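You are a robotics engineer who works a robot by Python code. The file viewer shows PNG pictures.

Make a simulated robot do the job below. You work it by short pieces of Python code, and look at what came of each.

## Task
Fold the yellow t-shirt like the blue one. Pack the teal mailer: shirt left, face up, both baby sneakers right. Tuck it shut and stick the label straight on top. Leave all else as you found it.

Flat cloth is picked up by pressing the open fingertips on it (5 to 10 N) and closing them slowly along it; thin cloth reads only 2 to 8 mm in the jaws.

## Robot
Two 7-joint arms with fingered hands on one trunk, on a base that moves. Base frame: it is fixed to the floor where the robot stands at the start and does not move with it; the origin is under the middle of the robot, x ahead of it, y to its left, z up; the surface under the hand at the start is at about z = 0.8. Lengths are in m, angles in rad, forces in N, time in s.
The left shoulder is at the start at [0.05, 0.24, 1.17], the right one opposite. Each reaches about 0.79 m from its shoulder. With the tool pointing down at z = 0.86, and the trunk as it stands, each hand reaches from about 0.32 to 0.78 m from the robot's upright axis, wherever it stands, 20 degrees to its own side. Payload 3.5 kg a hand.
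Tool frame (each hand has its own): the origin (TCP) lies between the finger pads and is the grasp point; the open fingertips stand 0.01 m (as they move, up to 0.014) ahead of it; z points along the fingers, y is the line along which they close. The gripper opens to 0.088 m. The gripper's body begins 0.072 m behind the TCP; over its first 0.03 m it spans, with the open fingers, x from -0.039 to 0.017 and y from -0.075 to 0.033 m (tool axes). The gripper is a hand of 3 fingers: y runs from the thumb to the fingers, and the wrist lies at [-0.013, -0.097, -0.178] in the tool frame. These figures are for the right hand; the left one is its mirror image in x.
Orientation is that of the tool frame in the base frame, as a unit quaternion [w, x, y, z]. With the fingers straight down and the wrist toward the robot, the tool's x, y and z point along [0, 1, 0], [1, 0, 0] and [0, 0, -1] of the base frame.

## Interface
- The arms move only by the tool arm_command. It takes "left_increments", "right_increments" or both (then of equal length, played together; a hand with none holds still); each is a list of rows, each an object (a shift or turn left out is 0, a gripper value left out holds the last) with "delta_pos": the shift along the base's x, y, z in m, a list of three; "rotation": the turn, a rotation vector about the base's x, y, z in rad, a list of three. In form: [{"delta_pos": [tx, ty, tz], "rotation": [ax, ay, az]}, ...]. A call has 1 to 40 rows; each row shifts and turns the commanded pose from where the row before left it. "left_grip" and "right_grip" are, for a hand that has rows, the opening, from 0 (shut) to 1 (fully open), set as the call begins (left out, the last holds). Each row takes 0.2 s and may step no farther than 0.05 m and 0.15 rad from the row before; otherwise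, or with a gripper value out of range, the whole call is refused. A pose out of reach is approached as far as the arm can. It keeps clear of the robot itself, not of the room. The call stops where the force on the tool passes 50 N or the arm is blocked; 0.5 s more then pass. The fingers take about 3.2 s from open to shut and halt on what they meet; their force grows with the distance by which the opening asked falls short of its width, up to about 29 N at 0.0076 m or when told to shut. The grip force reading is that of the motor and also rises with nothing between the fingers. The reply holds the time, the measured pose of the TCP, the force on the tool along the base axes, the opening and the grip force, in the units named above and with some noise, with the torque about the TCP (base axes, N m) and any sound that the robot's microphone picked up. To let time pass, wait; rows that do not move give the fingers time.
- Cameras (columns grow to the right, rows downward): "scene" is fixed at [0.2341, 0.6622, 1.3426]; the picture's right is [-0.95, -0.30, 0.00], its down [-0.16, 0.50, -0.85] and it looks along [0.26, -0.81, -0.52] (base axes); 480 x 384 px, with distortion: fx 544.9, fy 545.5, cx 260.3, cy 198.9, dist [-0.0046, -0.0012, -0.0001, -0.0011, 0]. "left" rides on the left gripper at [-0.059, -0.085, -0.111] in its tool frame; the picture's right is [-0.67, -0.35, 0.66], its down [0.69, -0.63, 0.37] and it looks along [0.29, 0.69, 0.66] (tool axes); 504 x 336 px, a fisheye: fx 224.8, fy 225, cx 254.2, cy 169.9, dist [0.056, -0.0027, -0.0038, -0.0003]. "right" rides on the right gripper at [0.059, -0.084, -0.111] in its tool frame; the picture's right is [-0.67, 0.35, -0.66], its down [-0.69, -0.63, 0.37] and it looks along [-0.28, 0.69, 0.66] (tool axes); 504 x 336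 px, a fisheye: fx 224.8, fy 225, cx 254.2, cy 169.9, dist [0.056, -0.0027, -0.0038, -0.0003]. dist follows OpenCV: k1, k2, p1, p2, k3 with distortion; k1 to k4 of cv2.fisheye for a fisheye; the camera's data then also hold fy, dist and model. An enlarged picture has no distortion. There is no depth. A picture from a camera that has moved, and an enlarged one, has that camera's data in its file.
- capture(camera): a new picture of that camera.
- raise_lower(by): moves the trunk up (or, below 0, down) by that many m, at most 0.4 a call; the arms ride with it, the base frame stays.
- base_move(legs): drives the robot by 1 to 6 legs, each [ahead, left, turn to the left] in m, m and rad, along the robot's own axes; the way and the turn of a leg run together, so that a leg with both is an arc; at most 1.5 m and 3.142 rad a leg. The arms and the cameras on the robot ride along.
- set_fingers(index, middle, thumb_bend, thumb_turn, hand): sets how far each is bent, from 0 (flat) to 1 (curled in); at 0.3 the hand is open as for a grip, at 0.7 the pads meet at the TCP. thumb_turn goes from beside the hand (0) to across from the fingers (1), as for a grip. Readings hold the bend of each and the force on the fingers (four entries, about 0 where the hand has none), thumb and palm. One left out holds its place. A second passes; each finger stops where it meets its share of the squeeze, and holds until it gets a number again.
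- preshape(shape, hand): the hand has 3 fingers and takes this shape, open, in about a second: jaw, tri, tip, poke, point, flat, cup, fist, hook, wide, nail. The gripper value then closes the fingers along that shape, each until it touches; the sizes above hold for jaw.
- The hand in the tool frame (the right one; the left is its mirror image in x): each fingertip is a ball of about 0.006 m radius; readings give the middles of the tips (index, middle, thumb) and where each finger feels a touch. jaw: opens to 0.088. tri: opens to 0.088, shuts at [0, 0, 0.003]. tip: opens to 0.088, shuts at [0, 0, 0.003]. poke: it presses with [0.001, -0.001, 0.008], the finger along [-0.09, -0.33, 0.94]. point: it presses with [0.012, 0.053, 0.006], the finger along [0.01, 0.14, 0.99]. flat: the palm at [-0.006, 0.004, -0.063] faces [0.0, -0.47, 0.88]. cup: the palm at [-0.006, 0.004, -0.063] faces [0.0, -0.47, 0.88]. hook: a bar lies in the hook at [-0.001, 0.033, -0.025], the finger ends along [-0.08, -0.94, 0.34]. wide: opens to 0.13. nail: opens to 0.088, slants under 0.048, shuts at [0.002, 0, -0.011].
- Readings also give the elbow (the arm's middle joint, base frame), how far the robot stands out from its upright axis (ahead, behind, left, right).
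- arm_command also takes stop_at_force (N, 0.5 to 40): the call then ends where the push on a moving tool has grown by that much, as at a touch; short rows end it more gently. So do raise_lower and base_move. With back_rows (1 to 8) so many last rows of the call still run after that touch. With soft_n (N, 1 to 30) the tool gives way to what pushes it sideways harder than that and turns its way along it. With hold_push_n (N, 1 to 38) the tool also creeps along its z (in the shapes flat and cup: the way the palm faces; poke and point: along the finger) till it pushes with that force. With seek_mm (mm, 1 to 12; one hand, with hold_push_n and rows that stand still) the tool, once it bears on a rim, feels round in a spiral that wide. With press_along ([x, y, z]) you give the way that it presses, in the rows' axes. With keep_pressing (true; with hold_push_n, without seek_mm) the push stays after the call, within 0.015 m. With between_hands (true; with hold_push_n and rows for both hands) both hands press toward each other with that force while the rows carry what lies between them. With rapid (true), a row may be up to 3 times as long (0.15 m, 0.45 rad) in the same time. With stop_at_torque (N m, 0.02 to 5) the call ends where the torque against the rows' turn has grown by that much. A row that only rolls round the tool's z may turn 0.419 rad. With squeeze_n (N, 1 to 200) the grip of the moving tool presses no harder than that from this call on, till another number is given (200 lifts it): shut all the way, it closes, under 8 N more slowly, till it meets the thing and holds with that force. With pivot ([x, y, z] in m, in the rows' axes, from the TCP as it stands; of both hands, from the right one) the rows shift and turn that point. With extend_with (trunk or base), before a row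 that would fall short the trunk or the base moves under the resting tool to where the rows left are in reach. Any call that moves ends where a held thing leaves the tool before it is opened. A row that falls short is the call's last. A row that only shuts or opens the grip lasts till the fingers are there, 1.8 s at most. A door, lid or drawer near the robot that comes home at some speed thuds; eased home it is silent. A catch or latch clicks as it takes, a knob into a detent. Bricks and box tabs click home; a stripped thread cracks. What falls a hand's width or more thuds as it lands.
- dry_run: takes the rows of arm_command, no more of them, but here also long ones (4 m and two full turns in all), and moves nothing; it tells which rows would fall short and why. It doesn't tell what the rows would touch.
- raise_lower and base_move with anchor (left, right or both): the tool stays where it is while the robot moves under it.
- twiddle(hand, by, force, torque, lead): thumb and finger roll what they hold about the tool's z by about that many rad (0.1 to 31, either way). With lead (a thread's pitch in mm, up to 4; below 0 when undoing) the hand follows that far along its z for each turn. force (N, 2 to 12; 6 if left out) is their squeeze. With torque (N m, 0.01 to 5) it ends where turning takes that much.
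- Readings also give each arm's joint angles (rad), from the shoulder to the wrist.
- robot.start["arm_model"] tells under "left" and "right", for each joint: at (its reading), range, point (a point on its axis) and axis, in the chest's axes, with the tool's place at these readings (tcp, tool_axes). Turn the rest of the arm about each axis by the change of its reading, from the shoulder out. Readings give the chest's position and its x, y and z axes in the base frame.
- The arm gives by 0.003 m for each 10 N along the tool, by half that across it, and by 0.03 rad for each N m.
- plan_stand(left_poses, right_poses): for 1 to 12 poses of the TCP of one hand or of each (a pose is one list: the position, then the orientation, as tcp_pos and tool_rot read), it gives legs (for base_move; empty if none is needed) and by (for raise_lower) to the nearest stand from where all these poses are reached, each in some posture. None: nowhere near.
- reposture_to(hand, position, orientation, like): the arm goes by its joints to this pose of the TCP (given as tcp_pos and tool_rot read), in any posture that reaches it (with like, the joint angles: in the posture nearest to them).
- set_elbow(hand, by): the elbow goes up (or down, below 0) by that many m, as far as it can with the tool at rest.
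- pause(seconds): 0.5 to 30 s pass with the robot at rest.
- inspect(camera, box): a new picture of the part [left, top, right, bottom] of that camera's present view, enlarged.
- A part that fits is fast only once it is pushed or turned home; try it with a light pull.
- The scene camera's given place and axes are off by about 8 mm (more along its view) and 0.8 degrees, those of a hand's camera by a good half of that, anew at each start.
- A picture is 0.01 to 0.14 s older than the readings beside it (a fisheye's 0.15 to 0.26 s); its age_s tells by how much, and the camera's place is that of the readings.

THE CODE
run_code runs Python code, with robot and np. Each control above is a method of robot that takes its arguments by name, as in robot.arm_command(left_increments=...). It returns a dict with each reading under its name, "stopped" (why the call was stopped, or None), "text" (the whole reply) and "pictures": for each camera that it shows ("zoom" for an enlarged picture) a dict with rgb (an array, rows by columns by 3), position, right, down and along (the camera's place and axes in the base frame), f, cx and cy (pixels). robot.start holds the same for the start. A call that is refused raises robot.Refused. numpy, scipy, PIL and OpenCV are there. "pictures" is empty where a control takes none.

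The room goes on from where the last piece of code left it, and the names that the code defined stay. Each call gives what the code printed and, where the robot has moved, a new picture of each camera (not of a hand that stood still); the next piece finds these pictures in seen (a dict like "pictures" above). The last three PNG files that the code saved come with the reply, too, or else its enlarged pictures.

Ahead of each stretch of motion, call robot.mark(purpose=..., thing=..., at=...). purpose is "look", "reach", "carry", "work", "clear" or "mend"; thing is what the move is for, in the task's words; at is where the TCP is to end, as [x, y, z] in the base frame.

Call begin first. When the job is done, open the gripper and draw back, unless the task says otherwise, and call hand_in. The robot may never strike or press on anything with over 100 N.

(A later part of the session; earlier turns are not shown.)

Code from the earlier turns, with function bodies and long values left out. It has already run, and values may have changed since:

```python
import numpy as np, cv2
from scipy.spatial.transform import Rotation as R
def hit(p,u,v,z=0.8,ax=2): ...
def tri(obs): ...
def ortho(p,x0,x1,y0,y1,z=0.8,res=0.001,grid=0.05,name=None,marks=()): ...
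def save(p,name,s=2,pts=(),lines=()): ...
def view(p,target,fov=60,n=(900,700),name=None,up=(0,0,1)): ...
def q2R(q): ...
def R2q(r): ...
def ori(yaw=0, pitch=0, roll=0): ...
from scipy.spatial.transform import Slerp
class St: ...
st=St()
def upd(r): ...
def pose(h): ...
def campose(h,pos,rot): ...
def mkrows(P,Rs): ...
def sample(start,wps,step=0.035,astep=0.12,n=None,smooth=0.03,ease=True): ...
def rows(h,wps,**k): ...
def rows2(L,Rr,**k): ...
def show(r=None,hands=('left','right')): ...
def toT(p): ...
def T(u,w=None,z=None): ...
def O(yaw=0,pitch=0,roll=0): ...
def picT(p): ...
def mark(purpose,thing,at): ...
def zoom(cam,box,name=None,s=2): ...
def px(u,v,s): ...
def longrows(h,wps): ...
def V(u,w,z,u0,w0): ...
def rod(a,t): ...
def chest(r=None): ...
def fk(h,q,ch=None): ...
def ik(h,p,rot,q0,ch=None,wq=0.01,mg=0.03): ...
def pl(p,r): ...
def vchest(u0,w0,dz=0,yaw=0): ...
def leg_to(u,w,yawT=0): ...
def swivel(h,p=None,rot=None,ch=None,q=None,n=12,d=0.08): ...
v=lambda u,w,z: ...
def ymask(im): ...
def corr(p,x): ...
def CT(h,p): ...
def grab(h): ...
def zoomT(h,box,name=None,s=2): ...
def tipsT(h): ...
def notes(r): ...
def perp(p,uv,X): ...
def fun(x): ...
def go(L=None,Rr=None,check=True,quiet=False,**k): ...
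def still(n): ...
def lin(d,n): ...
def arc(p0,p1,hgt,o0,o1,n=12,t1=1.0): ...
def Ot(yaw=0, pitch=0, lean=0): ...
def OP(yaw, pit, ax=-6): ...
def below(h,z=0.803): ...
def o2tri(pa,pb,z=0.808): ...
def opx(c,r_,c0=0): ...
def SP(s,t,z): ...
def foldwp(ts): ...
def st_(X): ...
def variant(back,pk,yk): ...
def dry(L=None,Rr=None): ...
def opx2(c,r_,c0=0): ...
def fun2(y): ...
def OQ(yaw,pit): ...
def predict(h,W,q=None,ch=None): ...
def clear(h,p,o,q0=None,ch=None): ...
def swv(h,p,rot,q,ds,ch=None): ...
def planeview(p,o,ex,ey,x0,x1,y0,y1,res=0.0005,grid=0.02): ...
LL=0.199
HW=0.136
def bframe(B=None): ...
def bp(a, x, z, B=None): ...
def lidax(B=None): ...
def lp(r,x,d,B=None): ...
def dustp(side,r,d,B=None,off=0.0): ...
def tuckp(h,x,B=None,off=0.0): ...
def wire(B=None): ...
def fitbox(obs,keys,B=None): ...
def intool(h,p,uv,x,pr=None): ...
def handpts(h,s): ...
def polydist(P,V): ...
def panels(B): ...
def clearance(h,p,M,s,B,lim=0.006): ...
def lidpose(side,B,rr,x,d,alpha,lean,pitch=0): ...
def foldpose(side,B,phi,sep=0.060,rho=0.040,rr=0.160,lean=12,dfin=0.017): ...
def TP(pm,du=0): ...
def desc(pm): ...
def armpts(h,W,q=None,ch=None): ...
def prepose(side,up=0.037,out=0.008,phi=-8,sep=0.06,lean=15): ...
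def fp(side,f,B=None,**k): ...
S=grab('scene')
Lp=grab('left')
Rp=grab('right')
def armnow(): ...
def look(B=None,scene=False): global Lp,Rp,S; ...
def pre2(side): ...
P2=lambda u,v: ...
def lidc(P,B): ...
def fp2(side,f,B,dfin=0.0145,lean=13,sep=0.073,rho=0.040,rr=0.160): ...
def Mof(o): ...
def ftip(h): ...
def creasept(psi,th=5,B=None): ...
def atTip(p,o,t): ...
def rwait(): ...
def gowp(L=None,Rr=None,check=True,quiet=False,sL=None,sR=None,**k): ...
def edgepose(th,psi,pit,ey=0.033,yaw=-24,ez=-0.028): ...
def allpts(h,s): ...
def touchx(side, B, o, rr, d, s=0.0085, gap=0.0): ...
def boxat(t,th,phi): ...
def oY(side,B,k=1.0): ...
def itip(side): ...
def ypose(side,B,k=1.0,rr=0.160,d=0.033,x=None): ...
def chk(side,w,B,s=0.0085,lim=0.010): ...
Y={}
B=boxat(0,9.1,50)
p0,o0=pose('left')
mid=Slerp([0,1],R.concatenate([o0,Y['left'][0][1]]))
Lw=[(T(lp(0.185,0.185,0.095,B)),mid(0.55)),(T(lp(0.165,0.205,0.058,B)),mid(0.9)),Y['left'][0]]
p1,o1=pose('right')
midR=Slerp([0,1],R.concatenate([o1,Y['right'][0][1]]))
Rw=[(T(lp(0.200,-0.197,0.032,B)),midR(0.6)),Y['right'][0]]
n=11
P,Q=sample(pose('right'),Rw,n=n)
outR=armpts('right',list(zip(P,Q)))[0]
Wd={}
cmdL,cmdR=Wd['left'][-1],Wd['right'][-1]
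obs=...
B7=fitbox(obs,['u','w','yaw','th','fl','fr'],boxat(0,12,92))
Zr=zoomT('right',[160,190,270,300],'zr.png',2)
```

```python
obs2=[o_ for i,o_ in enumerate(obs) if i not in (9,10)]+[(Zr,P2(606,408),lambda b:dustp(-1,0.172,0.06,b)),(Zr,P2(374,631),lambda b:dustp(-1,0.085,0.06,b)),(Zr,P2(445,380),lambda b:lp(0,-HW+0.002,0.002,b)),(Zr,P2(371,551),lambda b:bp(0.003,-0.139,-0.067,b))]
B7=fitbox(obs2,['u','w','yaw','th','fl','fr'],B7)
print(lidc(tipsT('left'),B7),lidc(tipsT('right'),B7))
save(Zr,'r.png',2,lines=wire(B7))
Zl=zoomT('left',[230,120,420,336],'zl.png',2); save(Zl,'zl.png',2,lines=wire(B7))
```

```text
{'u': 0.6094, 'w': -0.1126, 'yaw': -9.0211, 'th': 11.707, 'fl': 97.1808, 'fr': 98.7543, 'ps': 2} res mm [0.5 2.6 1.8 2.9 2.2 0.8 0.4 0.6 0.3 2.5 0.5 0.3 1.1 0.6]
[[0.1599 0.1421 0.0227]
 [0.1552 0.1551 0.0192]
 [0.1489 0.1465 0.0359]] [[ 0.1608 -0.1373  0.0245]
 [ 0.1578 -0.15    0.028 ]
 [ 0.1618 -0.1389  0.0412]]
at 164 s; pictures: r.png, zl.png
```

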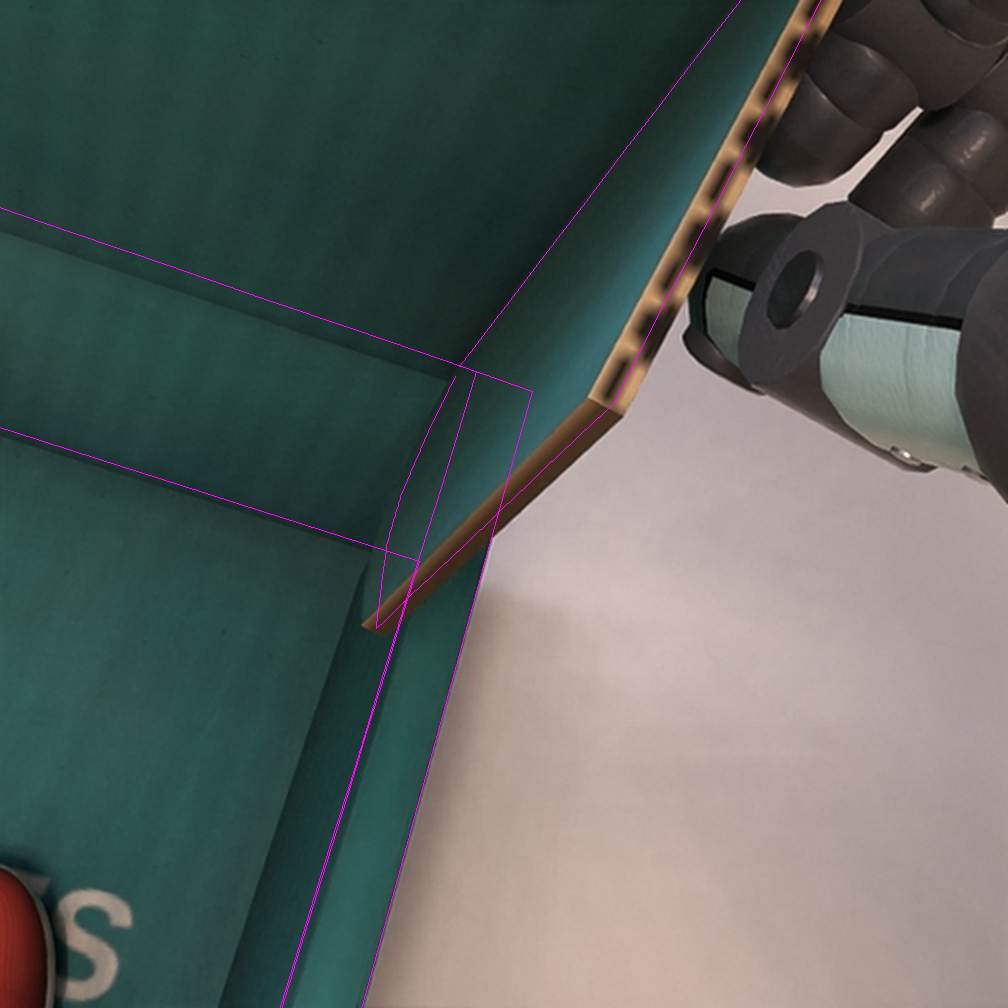

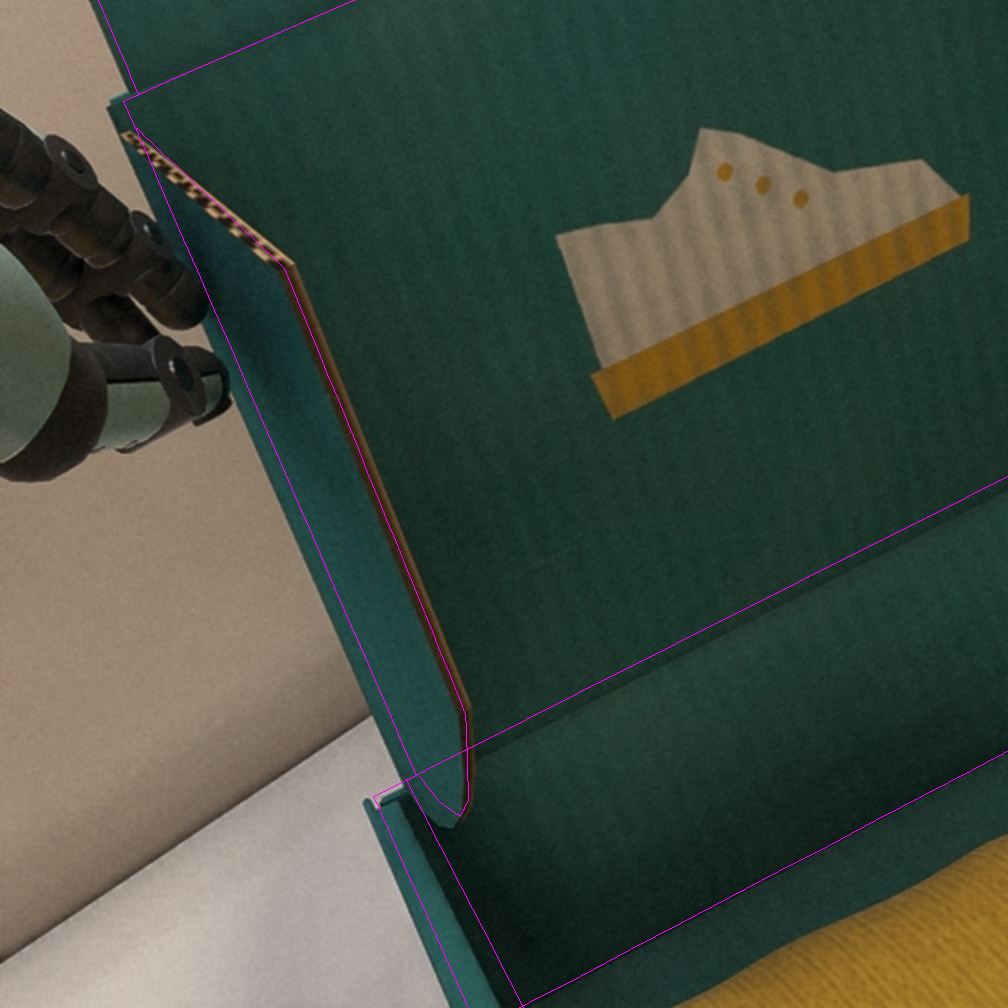

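```python
def lidc0(P,B):
    o,er,ew,ed=lidax(B); P=np.asarray(P)-o; return np.array([P@er,P@ew,P@ed])
cL=lidc0(toT(cmdL[0])+Mof(cmdL[1])@itip(1),B7); cR=lidc0(toT(cmdR[0])+Mof(cmdR[1])@itip(-1),B7); print(cL,cR)
def boxat(t,th,phi=98):
    B=dict(B7)
    for k,v in (('u',0.587),('w',-0.097),('yaw',-1.5)): B[k]=B7[k]+(v-B7[k])*t
    B.update(th=th,fl=phi,fr=phi); return B
def ycar(side,B): return atTip(lp(*(cL if side>0 else cR),B),oY(side,B),itip(side))
steps=[(0,16),(0.03,22),(0.1,29),(0.25,37),(0.45,45)]
WL=[ycar(1,boxat(*s)) for s in steps]; WR=[ycar(-1,boxat(*s)) for s in steps]
print(armpts('right',WR)[0][:,[1,3,4]].min(0))
mark('work','lid of the mailer',WR[-1][0])
r=gowp(WL,WR,sL=cmdL,sR=cmdR); cmdL,cmdR=WL[-1],WR[-1]
print(st.r['left_touch'],st.r['right_touch']); armnow()
look(boxat(*steps[-1]),scene=True)
```

```text
[0.16037611 0.14065311 0.02239381] [ 0.16078511 -0.13672982  0.02436757]
[-0.338 -0.332 -0.266]
t 165.6 stopped None base [-0.0533, 0.1882, 0.362] trunk [-0.249, 0.205]
  left T [0.4792 0.0534 0.9619] yaw/pitch/roll [-26.1  48.8 -20.6] F [-2.8 -1.1  3.8] w 0.0033 gf 0.0 ff [0.0, 0.0, 0.1, 0.0, 0.0, 0.0] elbT [0.35  0.448 1.044]
  right T [ 0.446  -0.232   0.9664] yaw/pitch/roll [-12.9  14.5  20.2] F [0.6 0.2 2.2] w 0.0059 gf 0.0 ff [0.1, 0.0, 0.1, 0.0, 0.1, 0.0] elbT [ 0.019 -0.318  1.046]
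NOTES ["left joints allow a turn about the tool's z of: [2.443, -1.047]", "right joints allow a turn about the tool's z of: [1.222, -2.443]", 'stops so far: 1']
Traceback (most recent call last):
  File "code115", line 15, in <module>
    print(st.r['left_touch'],st.r['right_touch']); armnow()
          ~~~~^^^^^^^^^^^^^^
KeyError: 'left_touch'
at 166 s; pictures: scene, right, left
```

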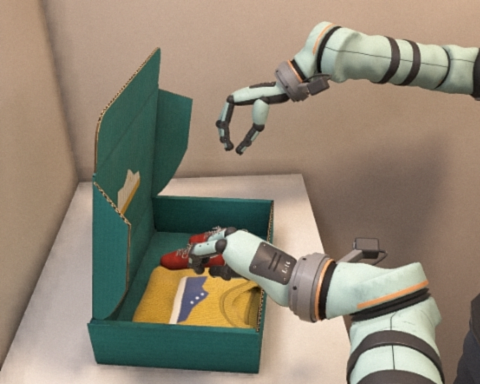

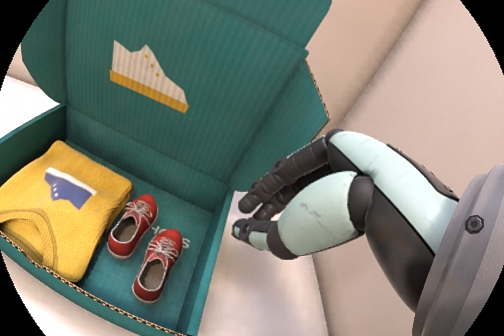

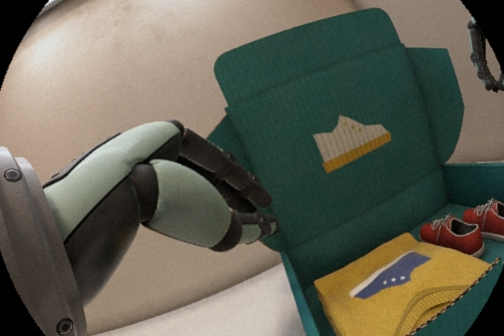

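```python
armnow()
look(dict(B7,u=0.60,yaw=-6,th=12,fl=55,fr=55),scene=True)
```

```text
left q [ 1.21   0.347 -1.485  1.873 -0.002 -1.562  2.482] elbow/fore/wrist [0.35  0.445 1.045] [0.354 0.353 1.022] [0.311 0.164 1.001]
right q [-0.232  1.101  0.379  2.152  1.222 -1.045  1.044] elbow/fore/wrist [ 0.019 -0.321  1.045] [ 0.114 -0.32   1.056] [ 0.294 -0.264  1.102]
at 166 s; pictures: s.png, l.png, r.png
```

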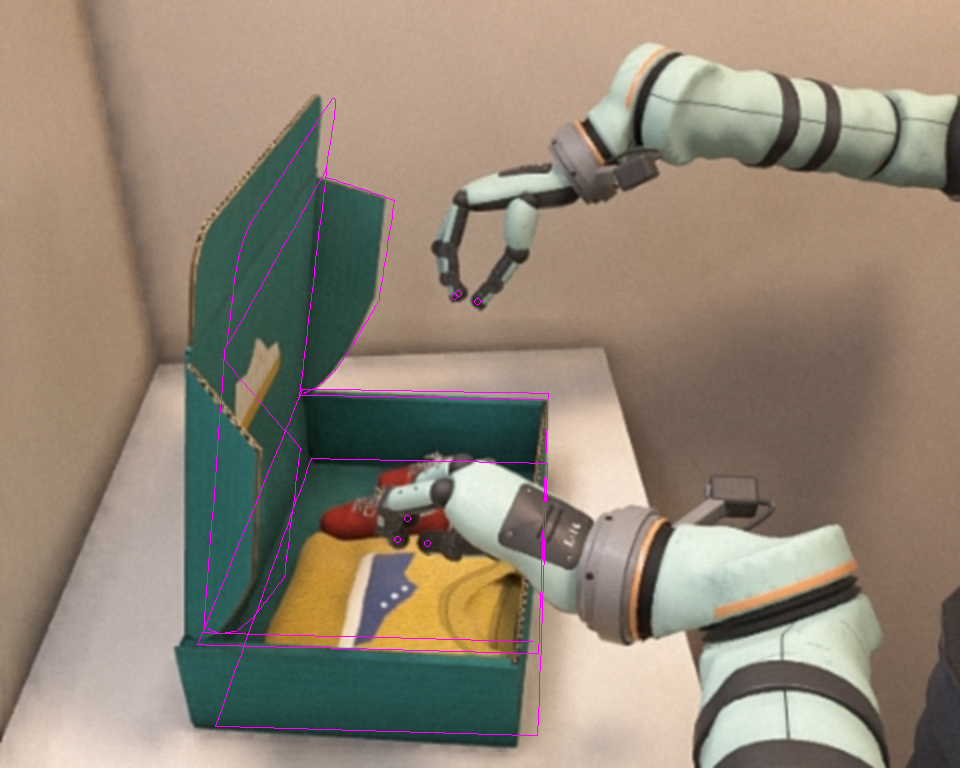

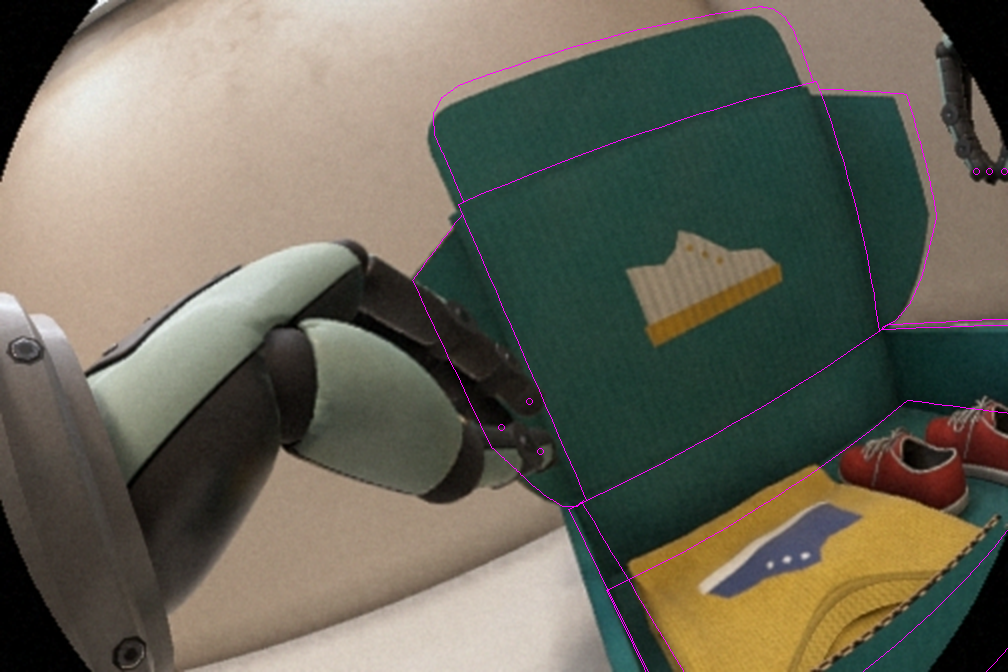

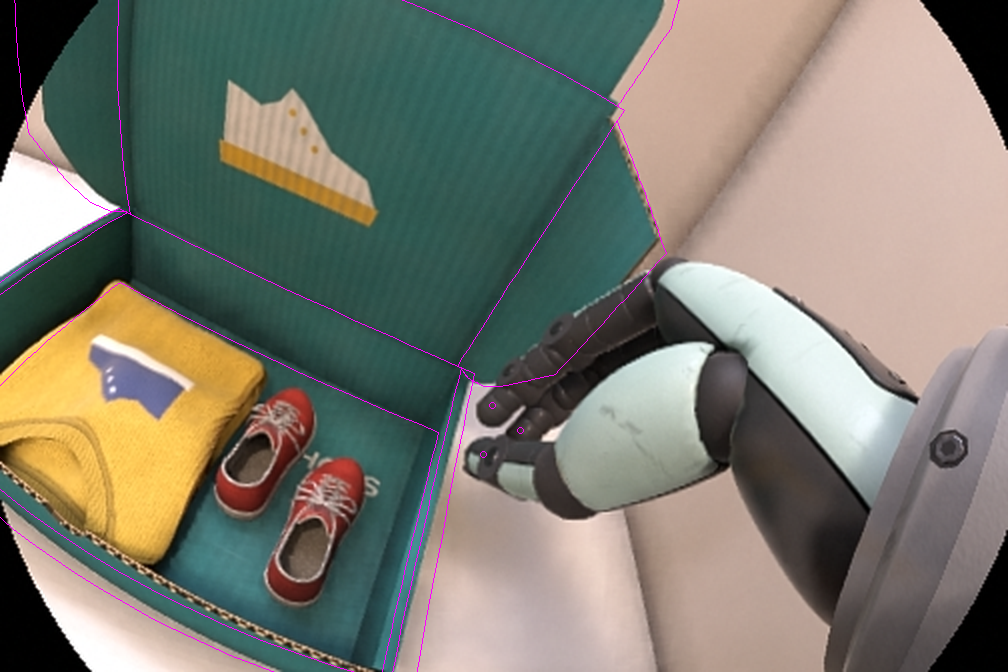

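```python
obs=[(S,P2(175,646),lambda b:bp(0,.149,0,b)),(S,P2(195,726),lambda b:bp(0,.149,-0.07,b)),(S,P2(518,660),lambda b:bp(0.204,.149,0,b)),(S,P2(518,745),lambda b:bp(0.204,.149,-0.07,b)),(S,P2(548,399),lambda b:bp(0.204,-.149,0,b)),
(S,P2(188,350),lambda b:lp(LL,HW,0,b)),(S,P2(258,448),lambda b:dustp(1,0.172,0.06,b)),(S,P2(385,198),lambda b:dustp(-1,0.172,0.06,b)),
(Rp,P2(617,104),lambda b:lp(LL,-HW,0,b)),(Rp,P2(660,240),lambda b:dustp(-1,0.172,0.06,b)),(Rp,P2(43,118),lambda b:dustp(1,0.085,0.06,b)),(Rp,P2(131,212),lambda b:lp(0.002,HW,0,b)),
(Lp,P2(895,98),lambda b:dustp(-1,0.172,0.06,b)),(Lp,P2(929,214),lambda b:dustp(-1,0.085,0.06,b)),(Lp,P2(809,88),lambda b:lp(LL,-HW,0,b)),(Lp,P2(450,216),lambda b:lp(LL,HW,0,b)),(Lp,P2(414,277),lambda b:dustp(1,0.172,0.06,b))]
B8=fitbox(obs,['u','w','yaw','th','fl','fr'],dict(B7,u=0.60,yaw=-6,th=10,fl=55,fr=55))
look(B8,scene=True)
```

```text
{'u': 0.6061, 'w': -0.1114, 'yaw': -7.9603, 'th': 9.7668, 'fl': 55.4072, 'fr': 53.6952, 'ps': 2} res mm [2.  1.7 2.2 1.  1.  0.3 2.3 0.4 0.9 1.6 1.7 7.  2.3 0.7 2.8 3.1 3.8]
at 166 s; pictures: s.png, l.png, r.png
```

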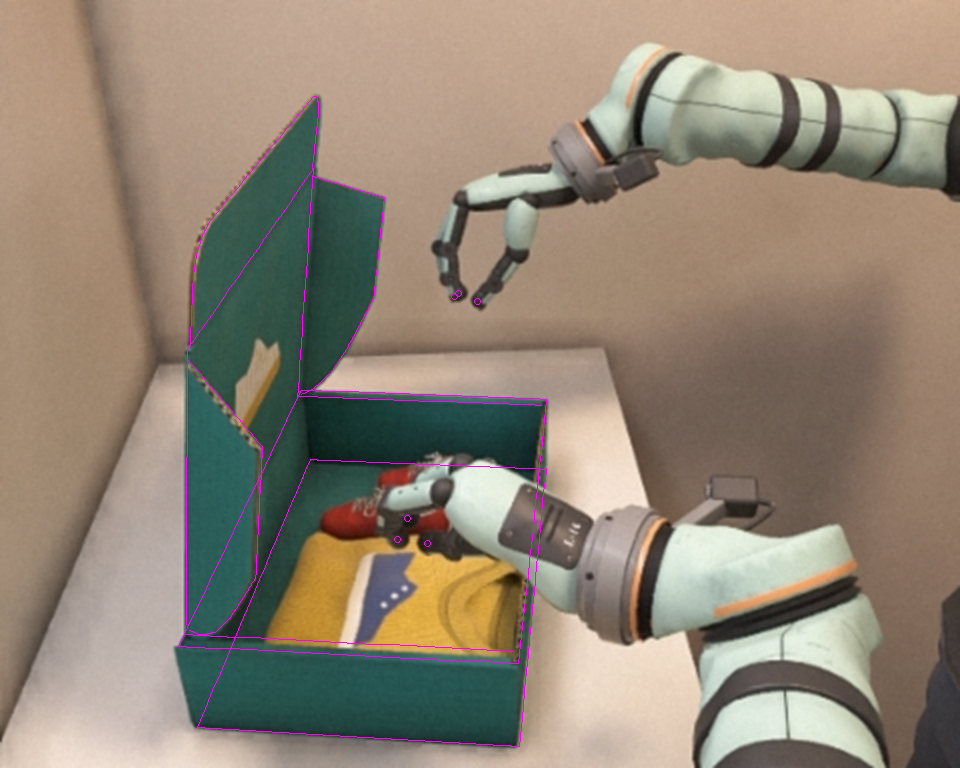

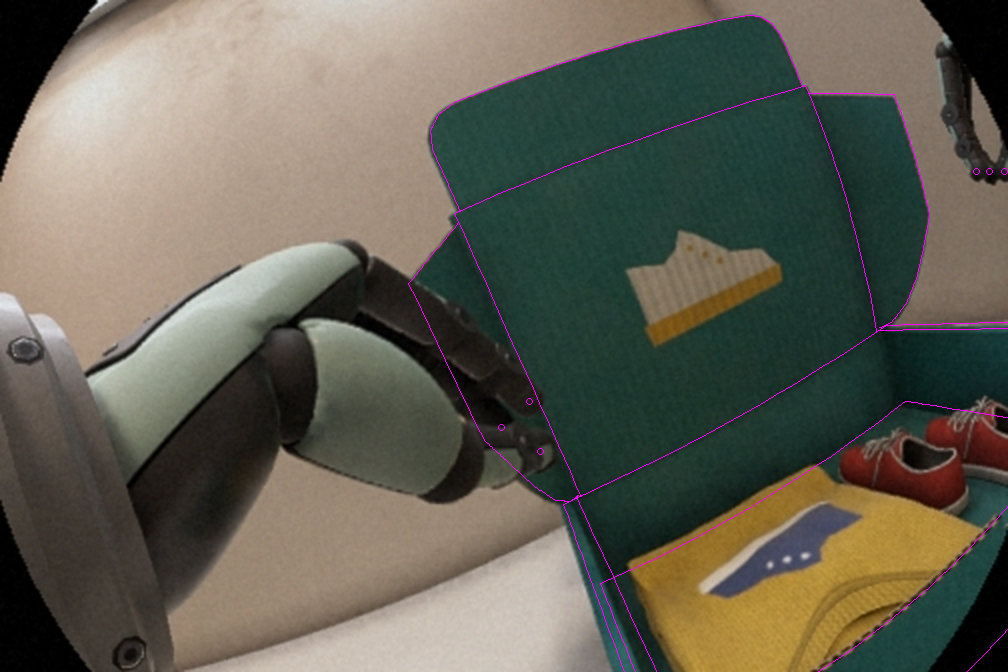

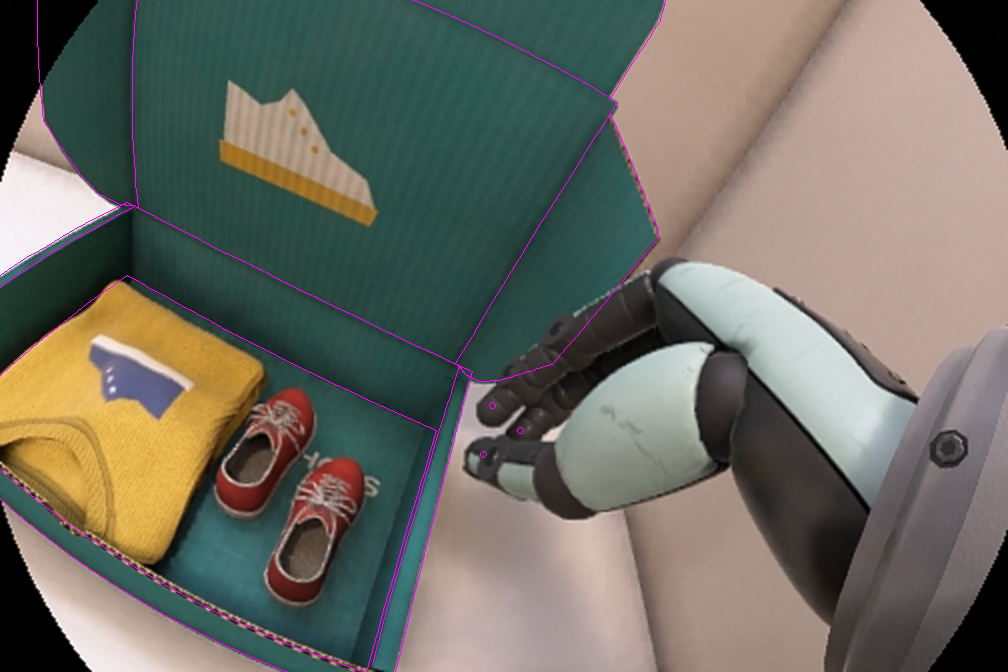

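```python
BOX=dict(B8)
def Bth(th,fl=95,fr=94): return dict(BOX,th=th,fl=fl,fr=fr)
def pinchL(B,beta,rr=0.150,x=0.1335,d=0.032,alpha=-4,du=0.0):
    p,M=lidpose(1,B,rr,x,d,alpha,beta); return TP((p-du*M[:,2],M))
def beta(th): return float(np.interp(th,[10,50],[48,28]))
B0=Bth(9.8,55.4,53.7)
seq=[(pinchL(B0,48,x=0.152,alpha=3,du=0.06),B0,0.038),(pinchL(B0,48,x=0.152,alpha=3,du=0.03),B0,0.038),(pinchL(B0,48,x=0.152,alpha=3,du=0.012),B0,0.038),(pinchL(B0,48,x=0.150,alpha=3),B0,0.038)]
for th in (11,20,30,40,50): seq.append((pinchL(Bth(th),beta(th)),Bth(th),0.0075))
for w,B,s in seq: print(np.round(toT(w[0]),3),desc(w)[1],chk(1,w,B,s))
out,q=armpts('left',[w for w,B,s in seq]); print(out,q)
p0,o0=pose('left'); print(np.degrees((seq[0][0][1]*o0.inv()).magnitude()))
print(dry([w for w,B,s in seq],None))
```

```text
[0.521 0.056 1.045] [-101.7   -1.    57.8] []
[0.546 0.052 1.029] [-101.7   -1.    57.8] []
[0.561 0.049 1.02 ] [-101.7   -1.    57.8] []
[0.57  0.045 1.013] [-101.7   -1.    57.8] ['thumb/dustL 9']
[0.565 0.029 1.012] [-92.8   1.5  58.5] ['indextip/dustL -0', 'index/dustL 10', 'middletip/dustL -0', 'middle/dustL 10', 'thumbtip/dustL -0']
[0.544 0.032 1.001] [-91.5   3.   62.9] ['indextip/dustL -0', 'index/dustL 10', 'middletip/dustL -0', 'middle/dustL 10', 'thumbtip/dustL -0']
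[0.523 0.035 0.985] [-89.6   5.3  67.9] ['indextip/dustL -0', 'index/dustL 10', 'middletip/dustL -0', 'middle/dustL 10', 'thumbtip/dustL -0']
[0.505 0.038 0.965] [-86.6   8.7  72.7] ['indextip/dustL -0', 'index/dustL 10', 'middletip/dustL -0', 'middle/dustL 10', 'thumbtip/dustL -0']
[0.49  0.04  0.943] [-81.4  14.4  77.6] ['indextip/dustL -0', 'index/dustL 10', 'middletip/dustL -0', 'middle/dustL 10', 'thumbtip/dustL -0']
[[ 0.311  0.339  1.373  0.28   0.178  1.817 -0.041 -0.64   0.02   0.   ]
 [ 0.326  0.338  1.351  0.279  0.173  1.701 -0.109 -0.588  0.004  0.   ]
 [ 0.334  0.337  1.336  0.279  0.17   1.626 -0.153 -0.553  0.003  0.   ]
 [ 0.339  0.335  1.325  0.277  0.166  1.57  -0.181 -0.525  0.002  0.   ]
 [ 0.32   0.296  1.329  0.238  0.137  1.552  0.104 -0.631  0.006  0.   ]
 [ 0.32   0.29   1.324  0.234  0.142  1.652  0.186 -0.854  0.006  0.   ]
 [ 0.324  0.284  1.308  0.23   0.147  1.725  0.26  -1.094  0.006  0.   ]
 [ 0.331  0.279  1.282  0.228  0.151  1.755  0.312 -1.319  0.005  0.   ]
 [ 0.338  0.275  1.248  0.226  0.155  1.742  0.338 -1.517  0.004  0.   ]] [ 2.08928077 -0.02959687 -2.3170036   1.74244616  0.33790317 -1.51747171  1.81087629]
100.78477427163983
every row is in reach
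at 166 s; pictures: scene
```

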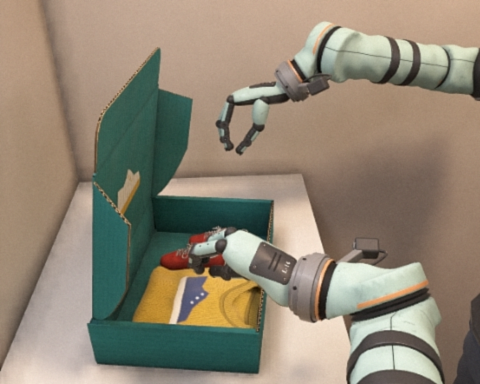

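```python
def fine(h,wps,q=None,start=None,every=3):
    P,Q=sample(start or pose(h),wps,step=0.015,astep=0.06,ease=False,smooth=0.005)
    q=np.array(st.r[h+'_joint angles']) if q is None else q
    for i,(p,o) in enumerate(zip(P,Q)):
        q,e,a=ik(h,p,o,q,wq=0.003)
        if i%every==0 or i==len(P)-1: print(np.round(toT(p),3),np.round(q,2),np.round(toT(fk(h,q)[2][3]),3),np.round(toT(fk(h,q)[2][5]),3),round(e*1e3,1))
    return q
for b0,b1 in ((28,18),(48,28)):
    print('beta',b0,b1)
    wp=[pinchL(B0,b0,x=0.152,alpha=3,du=0.05),pinchL(B0,b0,x=0.150,alpha=3)]+[pinchL(Bth(th),np.interp(th,[10,50],[b0,b1])) for th in (11,30,48)]
    q=fine('left',wp,every=5)
```

```text
beta 28 18
[0.479 0.053 0.962] [ 1.21  0.35 -1.49  1.86 -0.01 -1.55  2.49] [0.35  0.446 1.045] [0.314 0.165 0.999] 0.0
[0.49  0.053 0.978] [ 1.42  0.45 -1.58  1.89  0.06 -1.34  2.31] [0.374 0.456 1.111] [0.342 0.182 1.029] 0.0
[0.501 0.053 0.994] [ 1.64  0.51 -1.69  1.88  0.11 -1.09  2.12] [0.383 0.455 1.18 ] [0.371 0.193 1.063] 0.0
[0.512 0.053 1.01 ] [ 1.85  0.54 -1.82  1.84  0.14 -0.8   1.93] [0.379 0.443 1.245] [0.399 0.195 1.101] 0.0
[0.522 0.053 1.026] [ 2.07  0.51 -1.96  1.75  0.13 -0.49  1.76] [0.363 0.418 1.303] [0.426 0.19  1.14 ] 0.0
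[0.533 0.053 1.042] [ 2.25  0.44 -2.1   1.63  0.06 -0.17  1.62] [0.341 0.385 1.344] [0.448 0.177 1.178] 0.0
[0.555 0.049 1.034] [ 2.26  0.35 -2.16  1.46 -0.04  0.05  1.51] [0.338 0.359 1.34 ] [0.476 0.161 1.183] 0.0
[0.553 0.031 1.005] [ 2.27  0.22 -2.23  1.49  0.11 -0.25  1.64] [0.333 0.323 1.328] [0.45  0.138 1.142] 0.0
[0.508 0.037 0.966] [ 2.19  0.15 -2.22  1.75  0.22 -0.96  1.71] [0.341 0.311 1.299] [0.37  0.15  1.063] 0.0
[0.493 0.039 0.948] [ 2.11  0.1  -2.23  1.78  0.26 -1.22  1.71] [0.348 0.304 1.27 ] [0.345 0.154 1.025] 0.0
beta 48 28
[0.479 0.053 0.962] [ 1.21  0.35 -1.49  1.86 -0.01 -1.55  2.49] [0.35  0.446 1.045] [0.314 0.165 0.999] 0.0
[0.488 0.054 0.975] [ 1.38  0.41 -1.58  1.89  0.04 -1.44  2.31] [0.37  0.449 1.098] [0.332 0.176 1.018] 0.0
[0.496 0.054 0.988] [ 1.56  0.46 -1.68  1.9   0.08 -1.3   2.13] [0.382 0.446 1.153] [0.349 0.184 1.041] 0.0
[0.504 0.054 1.001] [ 1.75  0.48 -1.79  1.89  0.11 -1.14  1.95] [0.384 0.437 1.209] [0.366 0.188 1.067] 0.0
[0.513 0.054 1.014] [ 1.93  0.48 -1.91  1.87  0.12 -0.97  1.78] [0.376 0.421 1.262] [0.382 0.188 1.094] 0.0
[0.521 0.055 1.027] [ 2.11  0.45 -2.02  1.83  0.12 -0.78  1.61] [0.36  0.398 1.309] [0.396 0.184 1.121] 0.0
[0.531 0.054 1.038] [ 2.26  0.39 -2.14  1.77  0.09 -0.59  1.47] [0.339 0.37  1.344] [0.409 0.176 1.145] 0.0
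[0.566 0.032 1.012] [ 2.2   0.24 -2.17  1.56  0.19 -0.61  1.48] [0.345 0.333 1.312] [0.43  0.142 1.115] 0.0
[0.511 0.037 0.971] [ 2.05  0.16 -2.15  1.75  0.25 -1.23  1.55] [0.358 0.324 1.263] [0.356 0.15  1.035] 0.0
[0.493 0.039 0.948] [ 1.95  0.11 -2.16  1.76  0.23 -1.44  1.56] [0.363 0.321 1.227] [0.333 0.154 0.995] 0.0
at 166 s; pictures: none, as the robot has not moved
```

```python
def oYR(B,k=1.0): return Ot(B['yaw']-10+8*(1-k),8+0.15*max(B['th']-9,0),-(12+8*k))
def rpin(B,x,d,rr=0.158,k=1.0): return atTip(lp(rr,-x,d,B),oYR(B,k),itip(-1))
p0,o0=pose('left'); wa=pinchL(B0,48,x=0.153,alpha=3,du=0.045); mid=Slerp([0,1],R.concatenate([o0,wa[1]]))
Lw=[(p0+T(0.012,0.002,0.04),mid(0.5)),wa,pinchL(B0,48,x=0.151,alpha=3)]
Rw=[rpin(B0,0.182,0.095,k=0.3),rpin(B0,0.194,0.055,k=0),rpin(B0,0.190,0.028,k=0)]
n=18
P,Q=sample(pose('left'),Lw,n=n); print([chk(1,(p,o),B0,min(0.038,0.008+0.0027*i),lim=0.006) for i,(p,o) in enumerate(zip(P,Q))])
P,Q=sample(pose('right'),Rw,n=n); print([chk(-1,(p,o),B0,lim=0.006) for p,o in zip(P,Q)])
outR=armpts('right',list(zip(P,Q)))[0]; print(outR[:,[1,3,4]].min(0))
if outR[:,[1,3,4]].min()>-0.358:
    mark('mend','side flaps of the mailer',Lw[-1][0])
    r=go(Lw,Rw,n=n,left_grip=0.72); armnow(); cmdL,cmdR=Lw[-1],Rw[-1]
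    look(B0,scene=True)
```

```text
[[], [], [], [], [], [], [], [], [], [], [], [], [], [], [], [], [], [], []]
[[], [], [], [], [], [], [], [], [], [], [], [], [], [], [], [], [], [], []]
[-0.346 -0.357 -0.324]
t 169.7 stopped None base [-0.0533, 0.1882, 0.362] trunk [-0.249, 0.205]
  left T [0.5697 0.0463 1.0135] yaw/pitch/roll [-101.5   -0.4   58. ] F [-0.1 -1.4  2.7] w 0.0661 gf 0.0 ff [0.0, 0.0, 0.0, 0.0, 0.0, 0.1] elbT [0.358 0.375 1.305]
  right T [ 0.5166 -0.2952  1.0225] yaw/pitch/roll [-8.1  8.2 11.9] F [ 0.  -0.5 -0.9] w 0.006 gf 0.1 ff [0.1, 0.0, 0.1, 0.1, 0.0, 0.0] elbT [ 0.104 -0.342  1.132]
NOTES ["left joints allow a turn about the tool's z of: [0.524, -2.443]", "right joints allow a turn about the tool's z of: [1.571, -1.745]", 'stops so far: 1']
left q [ 2.129  0.356 -2.105  1.597  0.007 -0.501  1.398] elbow/fore/wrist [0.358 0.371 1.306] [0.404 0.304 1.255] [0.445 0.168 1.122]
right q [ 0.155  1.428  0.133  1.723  1.649 -1.115  0.73 ] elbow/fore/wrist [ 0.105 -0.345  1.13 ] [ 0.199 -0.358  1.144] [ 0.387 -0.324  1.18 ]
at 170 s; pictures: scene, right, left, s.png, l.png, r.png
```

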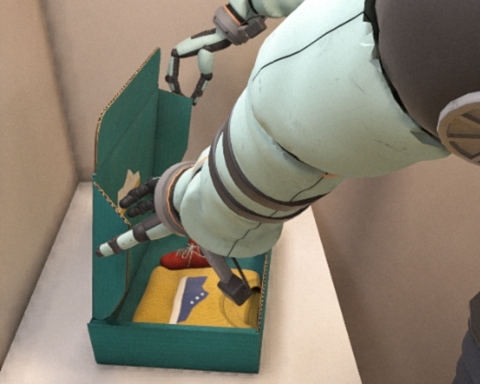

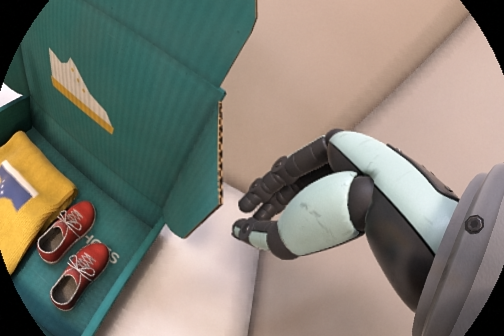

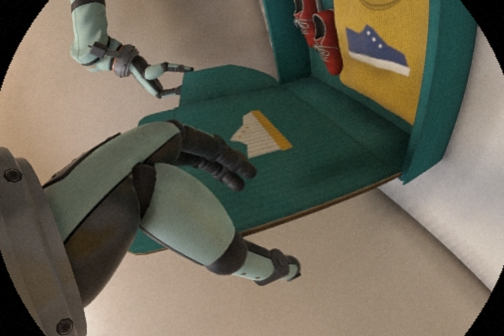

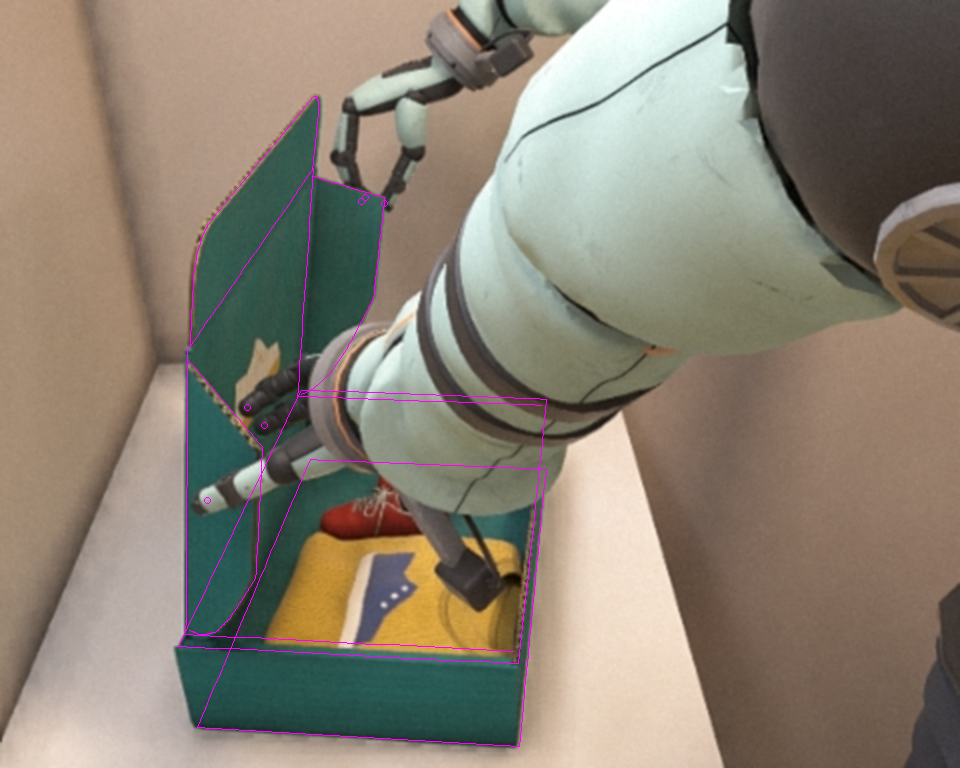

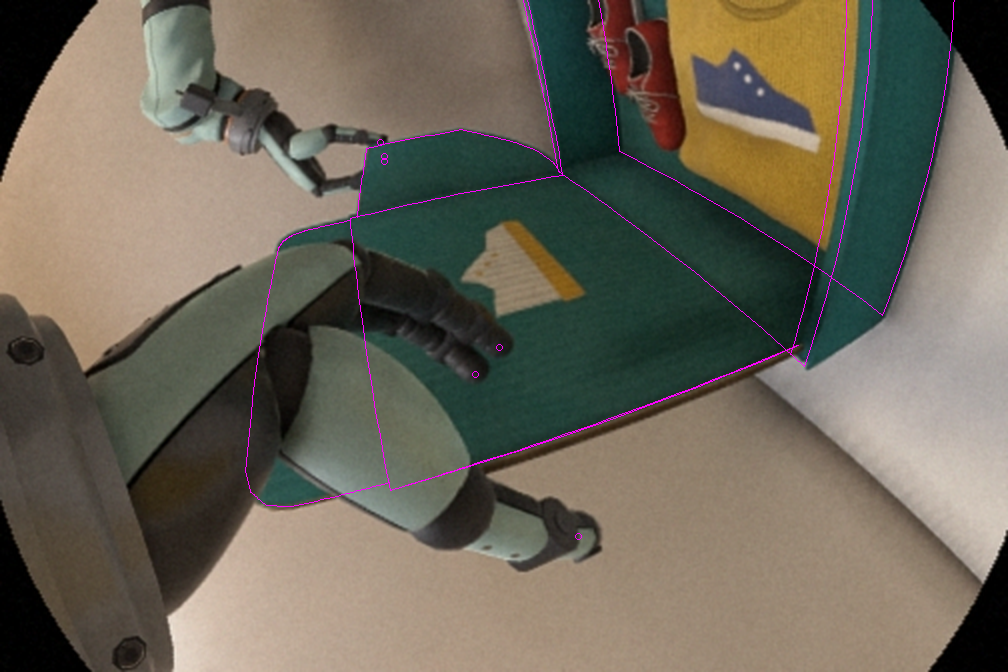

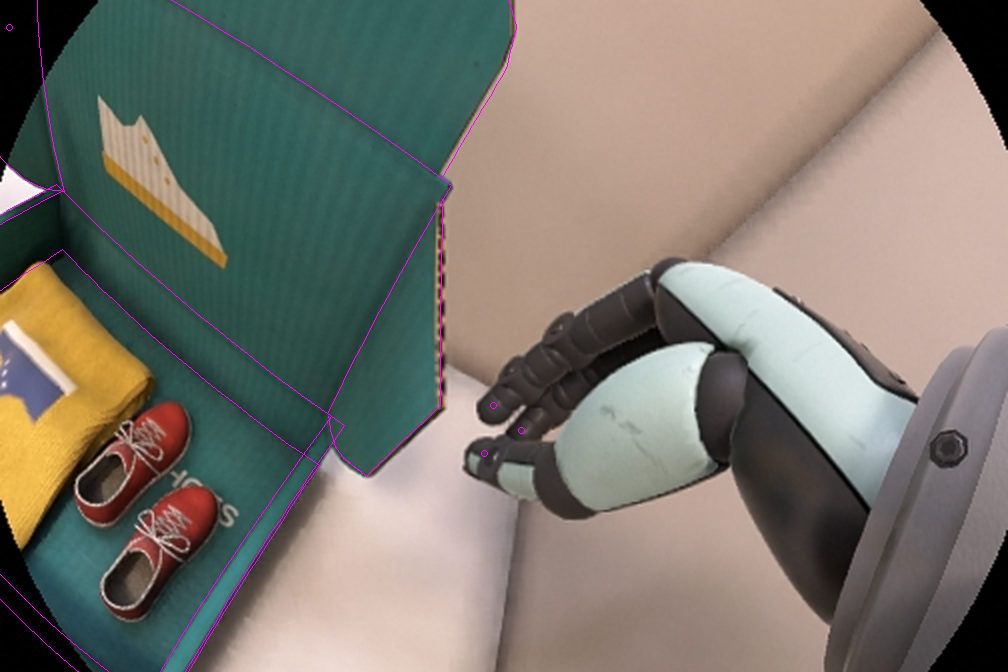

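```python
B1_=Bth(12)
XL=0.135; XR=0.1375; DR=0.034
Lw=[pinchL(B1_,47,x=XL)]; Rw=[rpin(Bth(10),0.166,0.029,k=0.45),rpin(B1_,XR,DR)]
a=mkrows(*sample(cmdL,Lw,n=11,ease=False)); b=mkrows(*sample(cmdR,Rw,n=11,ease=False))
mark('work','side flaps of the mailer',Lw[-1][0])
r=upd(robot.arm_command(left_increments=a+still(1),right_increments=b+still(1),left_grip=0.006)); show(); notes(r); cmdL,cmdR=Lw[-1],Rw[-1]
print(st.r.get('left_touch'),st.r.get('right_touch')); print(lidc(tipsT('left'),B1_),lidc(tipsT('right'),B1_))
look(B1_,scene=True)
```

```text
t 172.6 stopped None base [-0.0533, 0.1883, 0.362] trunk [-0.249, 0.205]
  left T [0.5621 0.0319 1.0112] yaw/pitch/roll [-93.1   1.6  59. ] F [-0.4 -0.1  1.8] w 0.0072 gf 29.8 ff [11.7, 6.3, 0.1, 0.0, 19.4, 0.1] elbT [0.345 0.337 1.312]
  right T [ 0.5118 -0.2411  1.019 ] yaw/pitch/roll [-14.3   8.9  19.8] F [ 1.6 -2.6  1.4] w 0.0022 gf 0.1 ff [1.6, 0.0, 0.0, 0.0, 0.0, 0.0] elbT [ 0.097 -0.341  1.124]
NOTES ["left joints allow a turn about the tool's z of: [0.175, -2.269]", "right joints allow a turn about the tool's z of: [1.396, -1.92]", 'stops so far: 1']
[[-0.0035, -0.0092, -0.0017], [0.0099, -0.0079, 0.0002], [-0.0009, -0.0112, 0.001]] [[0.0091, 0.0081, 0.0082], None, None]
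[[0.148  0.1413 0.0365]
 [0.1565 0.1398 0.0273]
 [0.149  0.1512 0.0334]] [[ 0.1574 -0.1367  0.0344]
 [ 0.1556 -0.1501  0.0368]
 [ 0.1583 -0.1393  0.0507]]
at 173 s; pictures: scene, right, left, s.png, l.png, r.png
```

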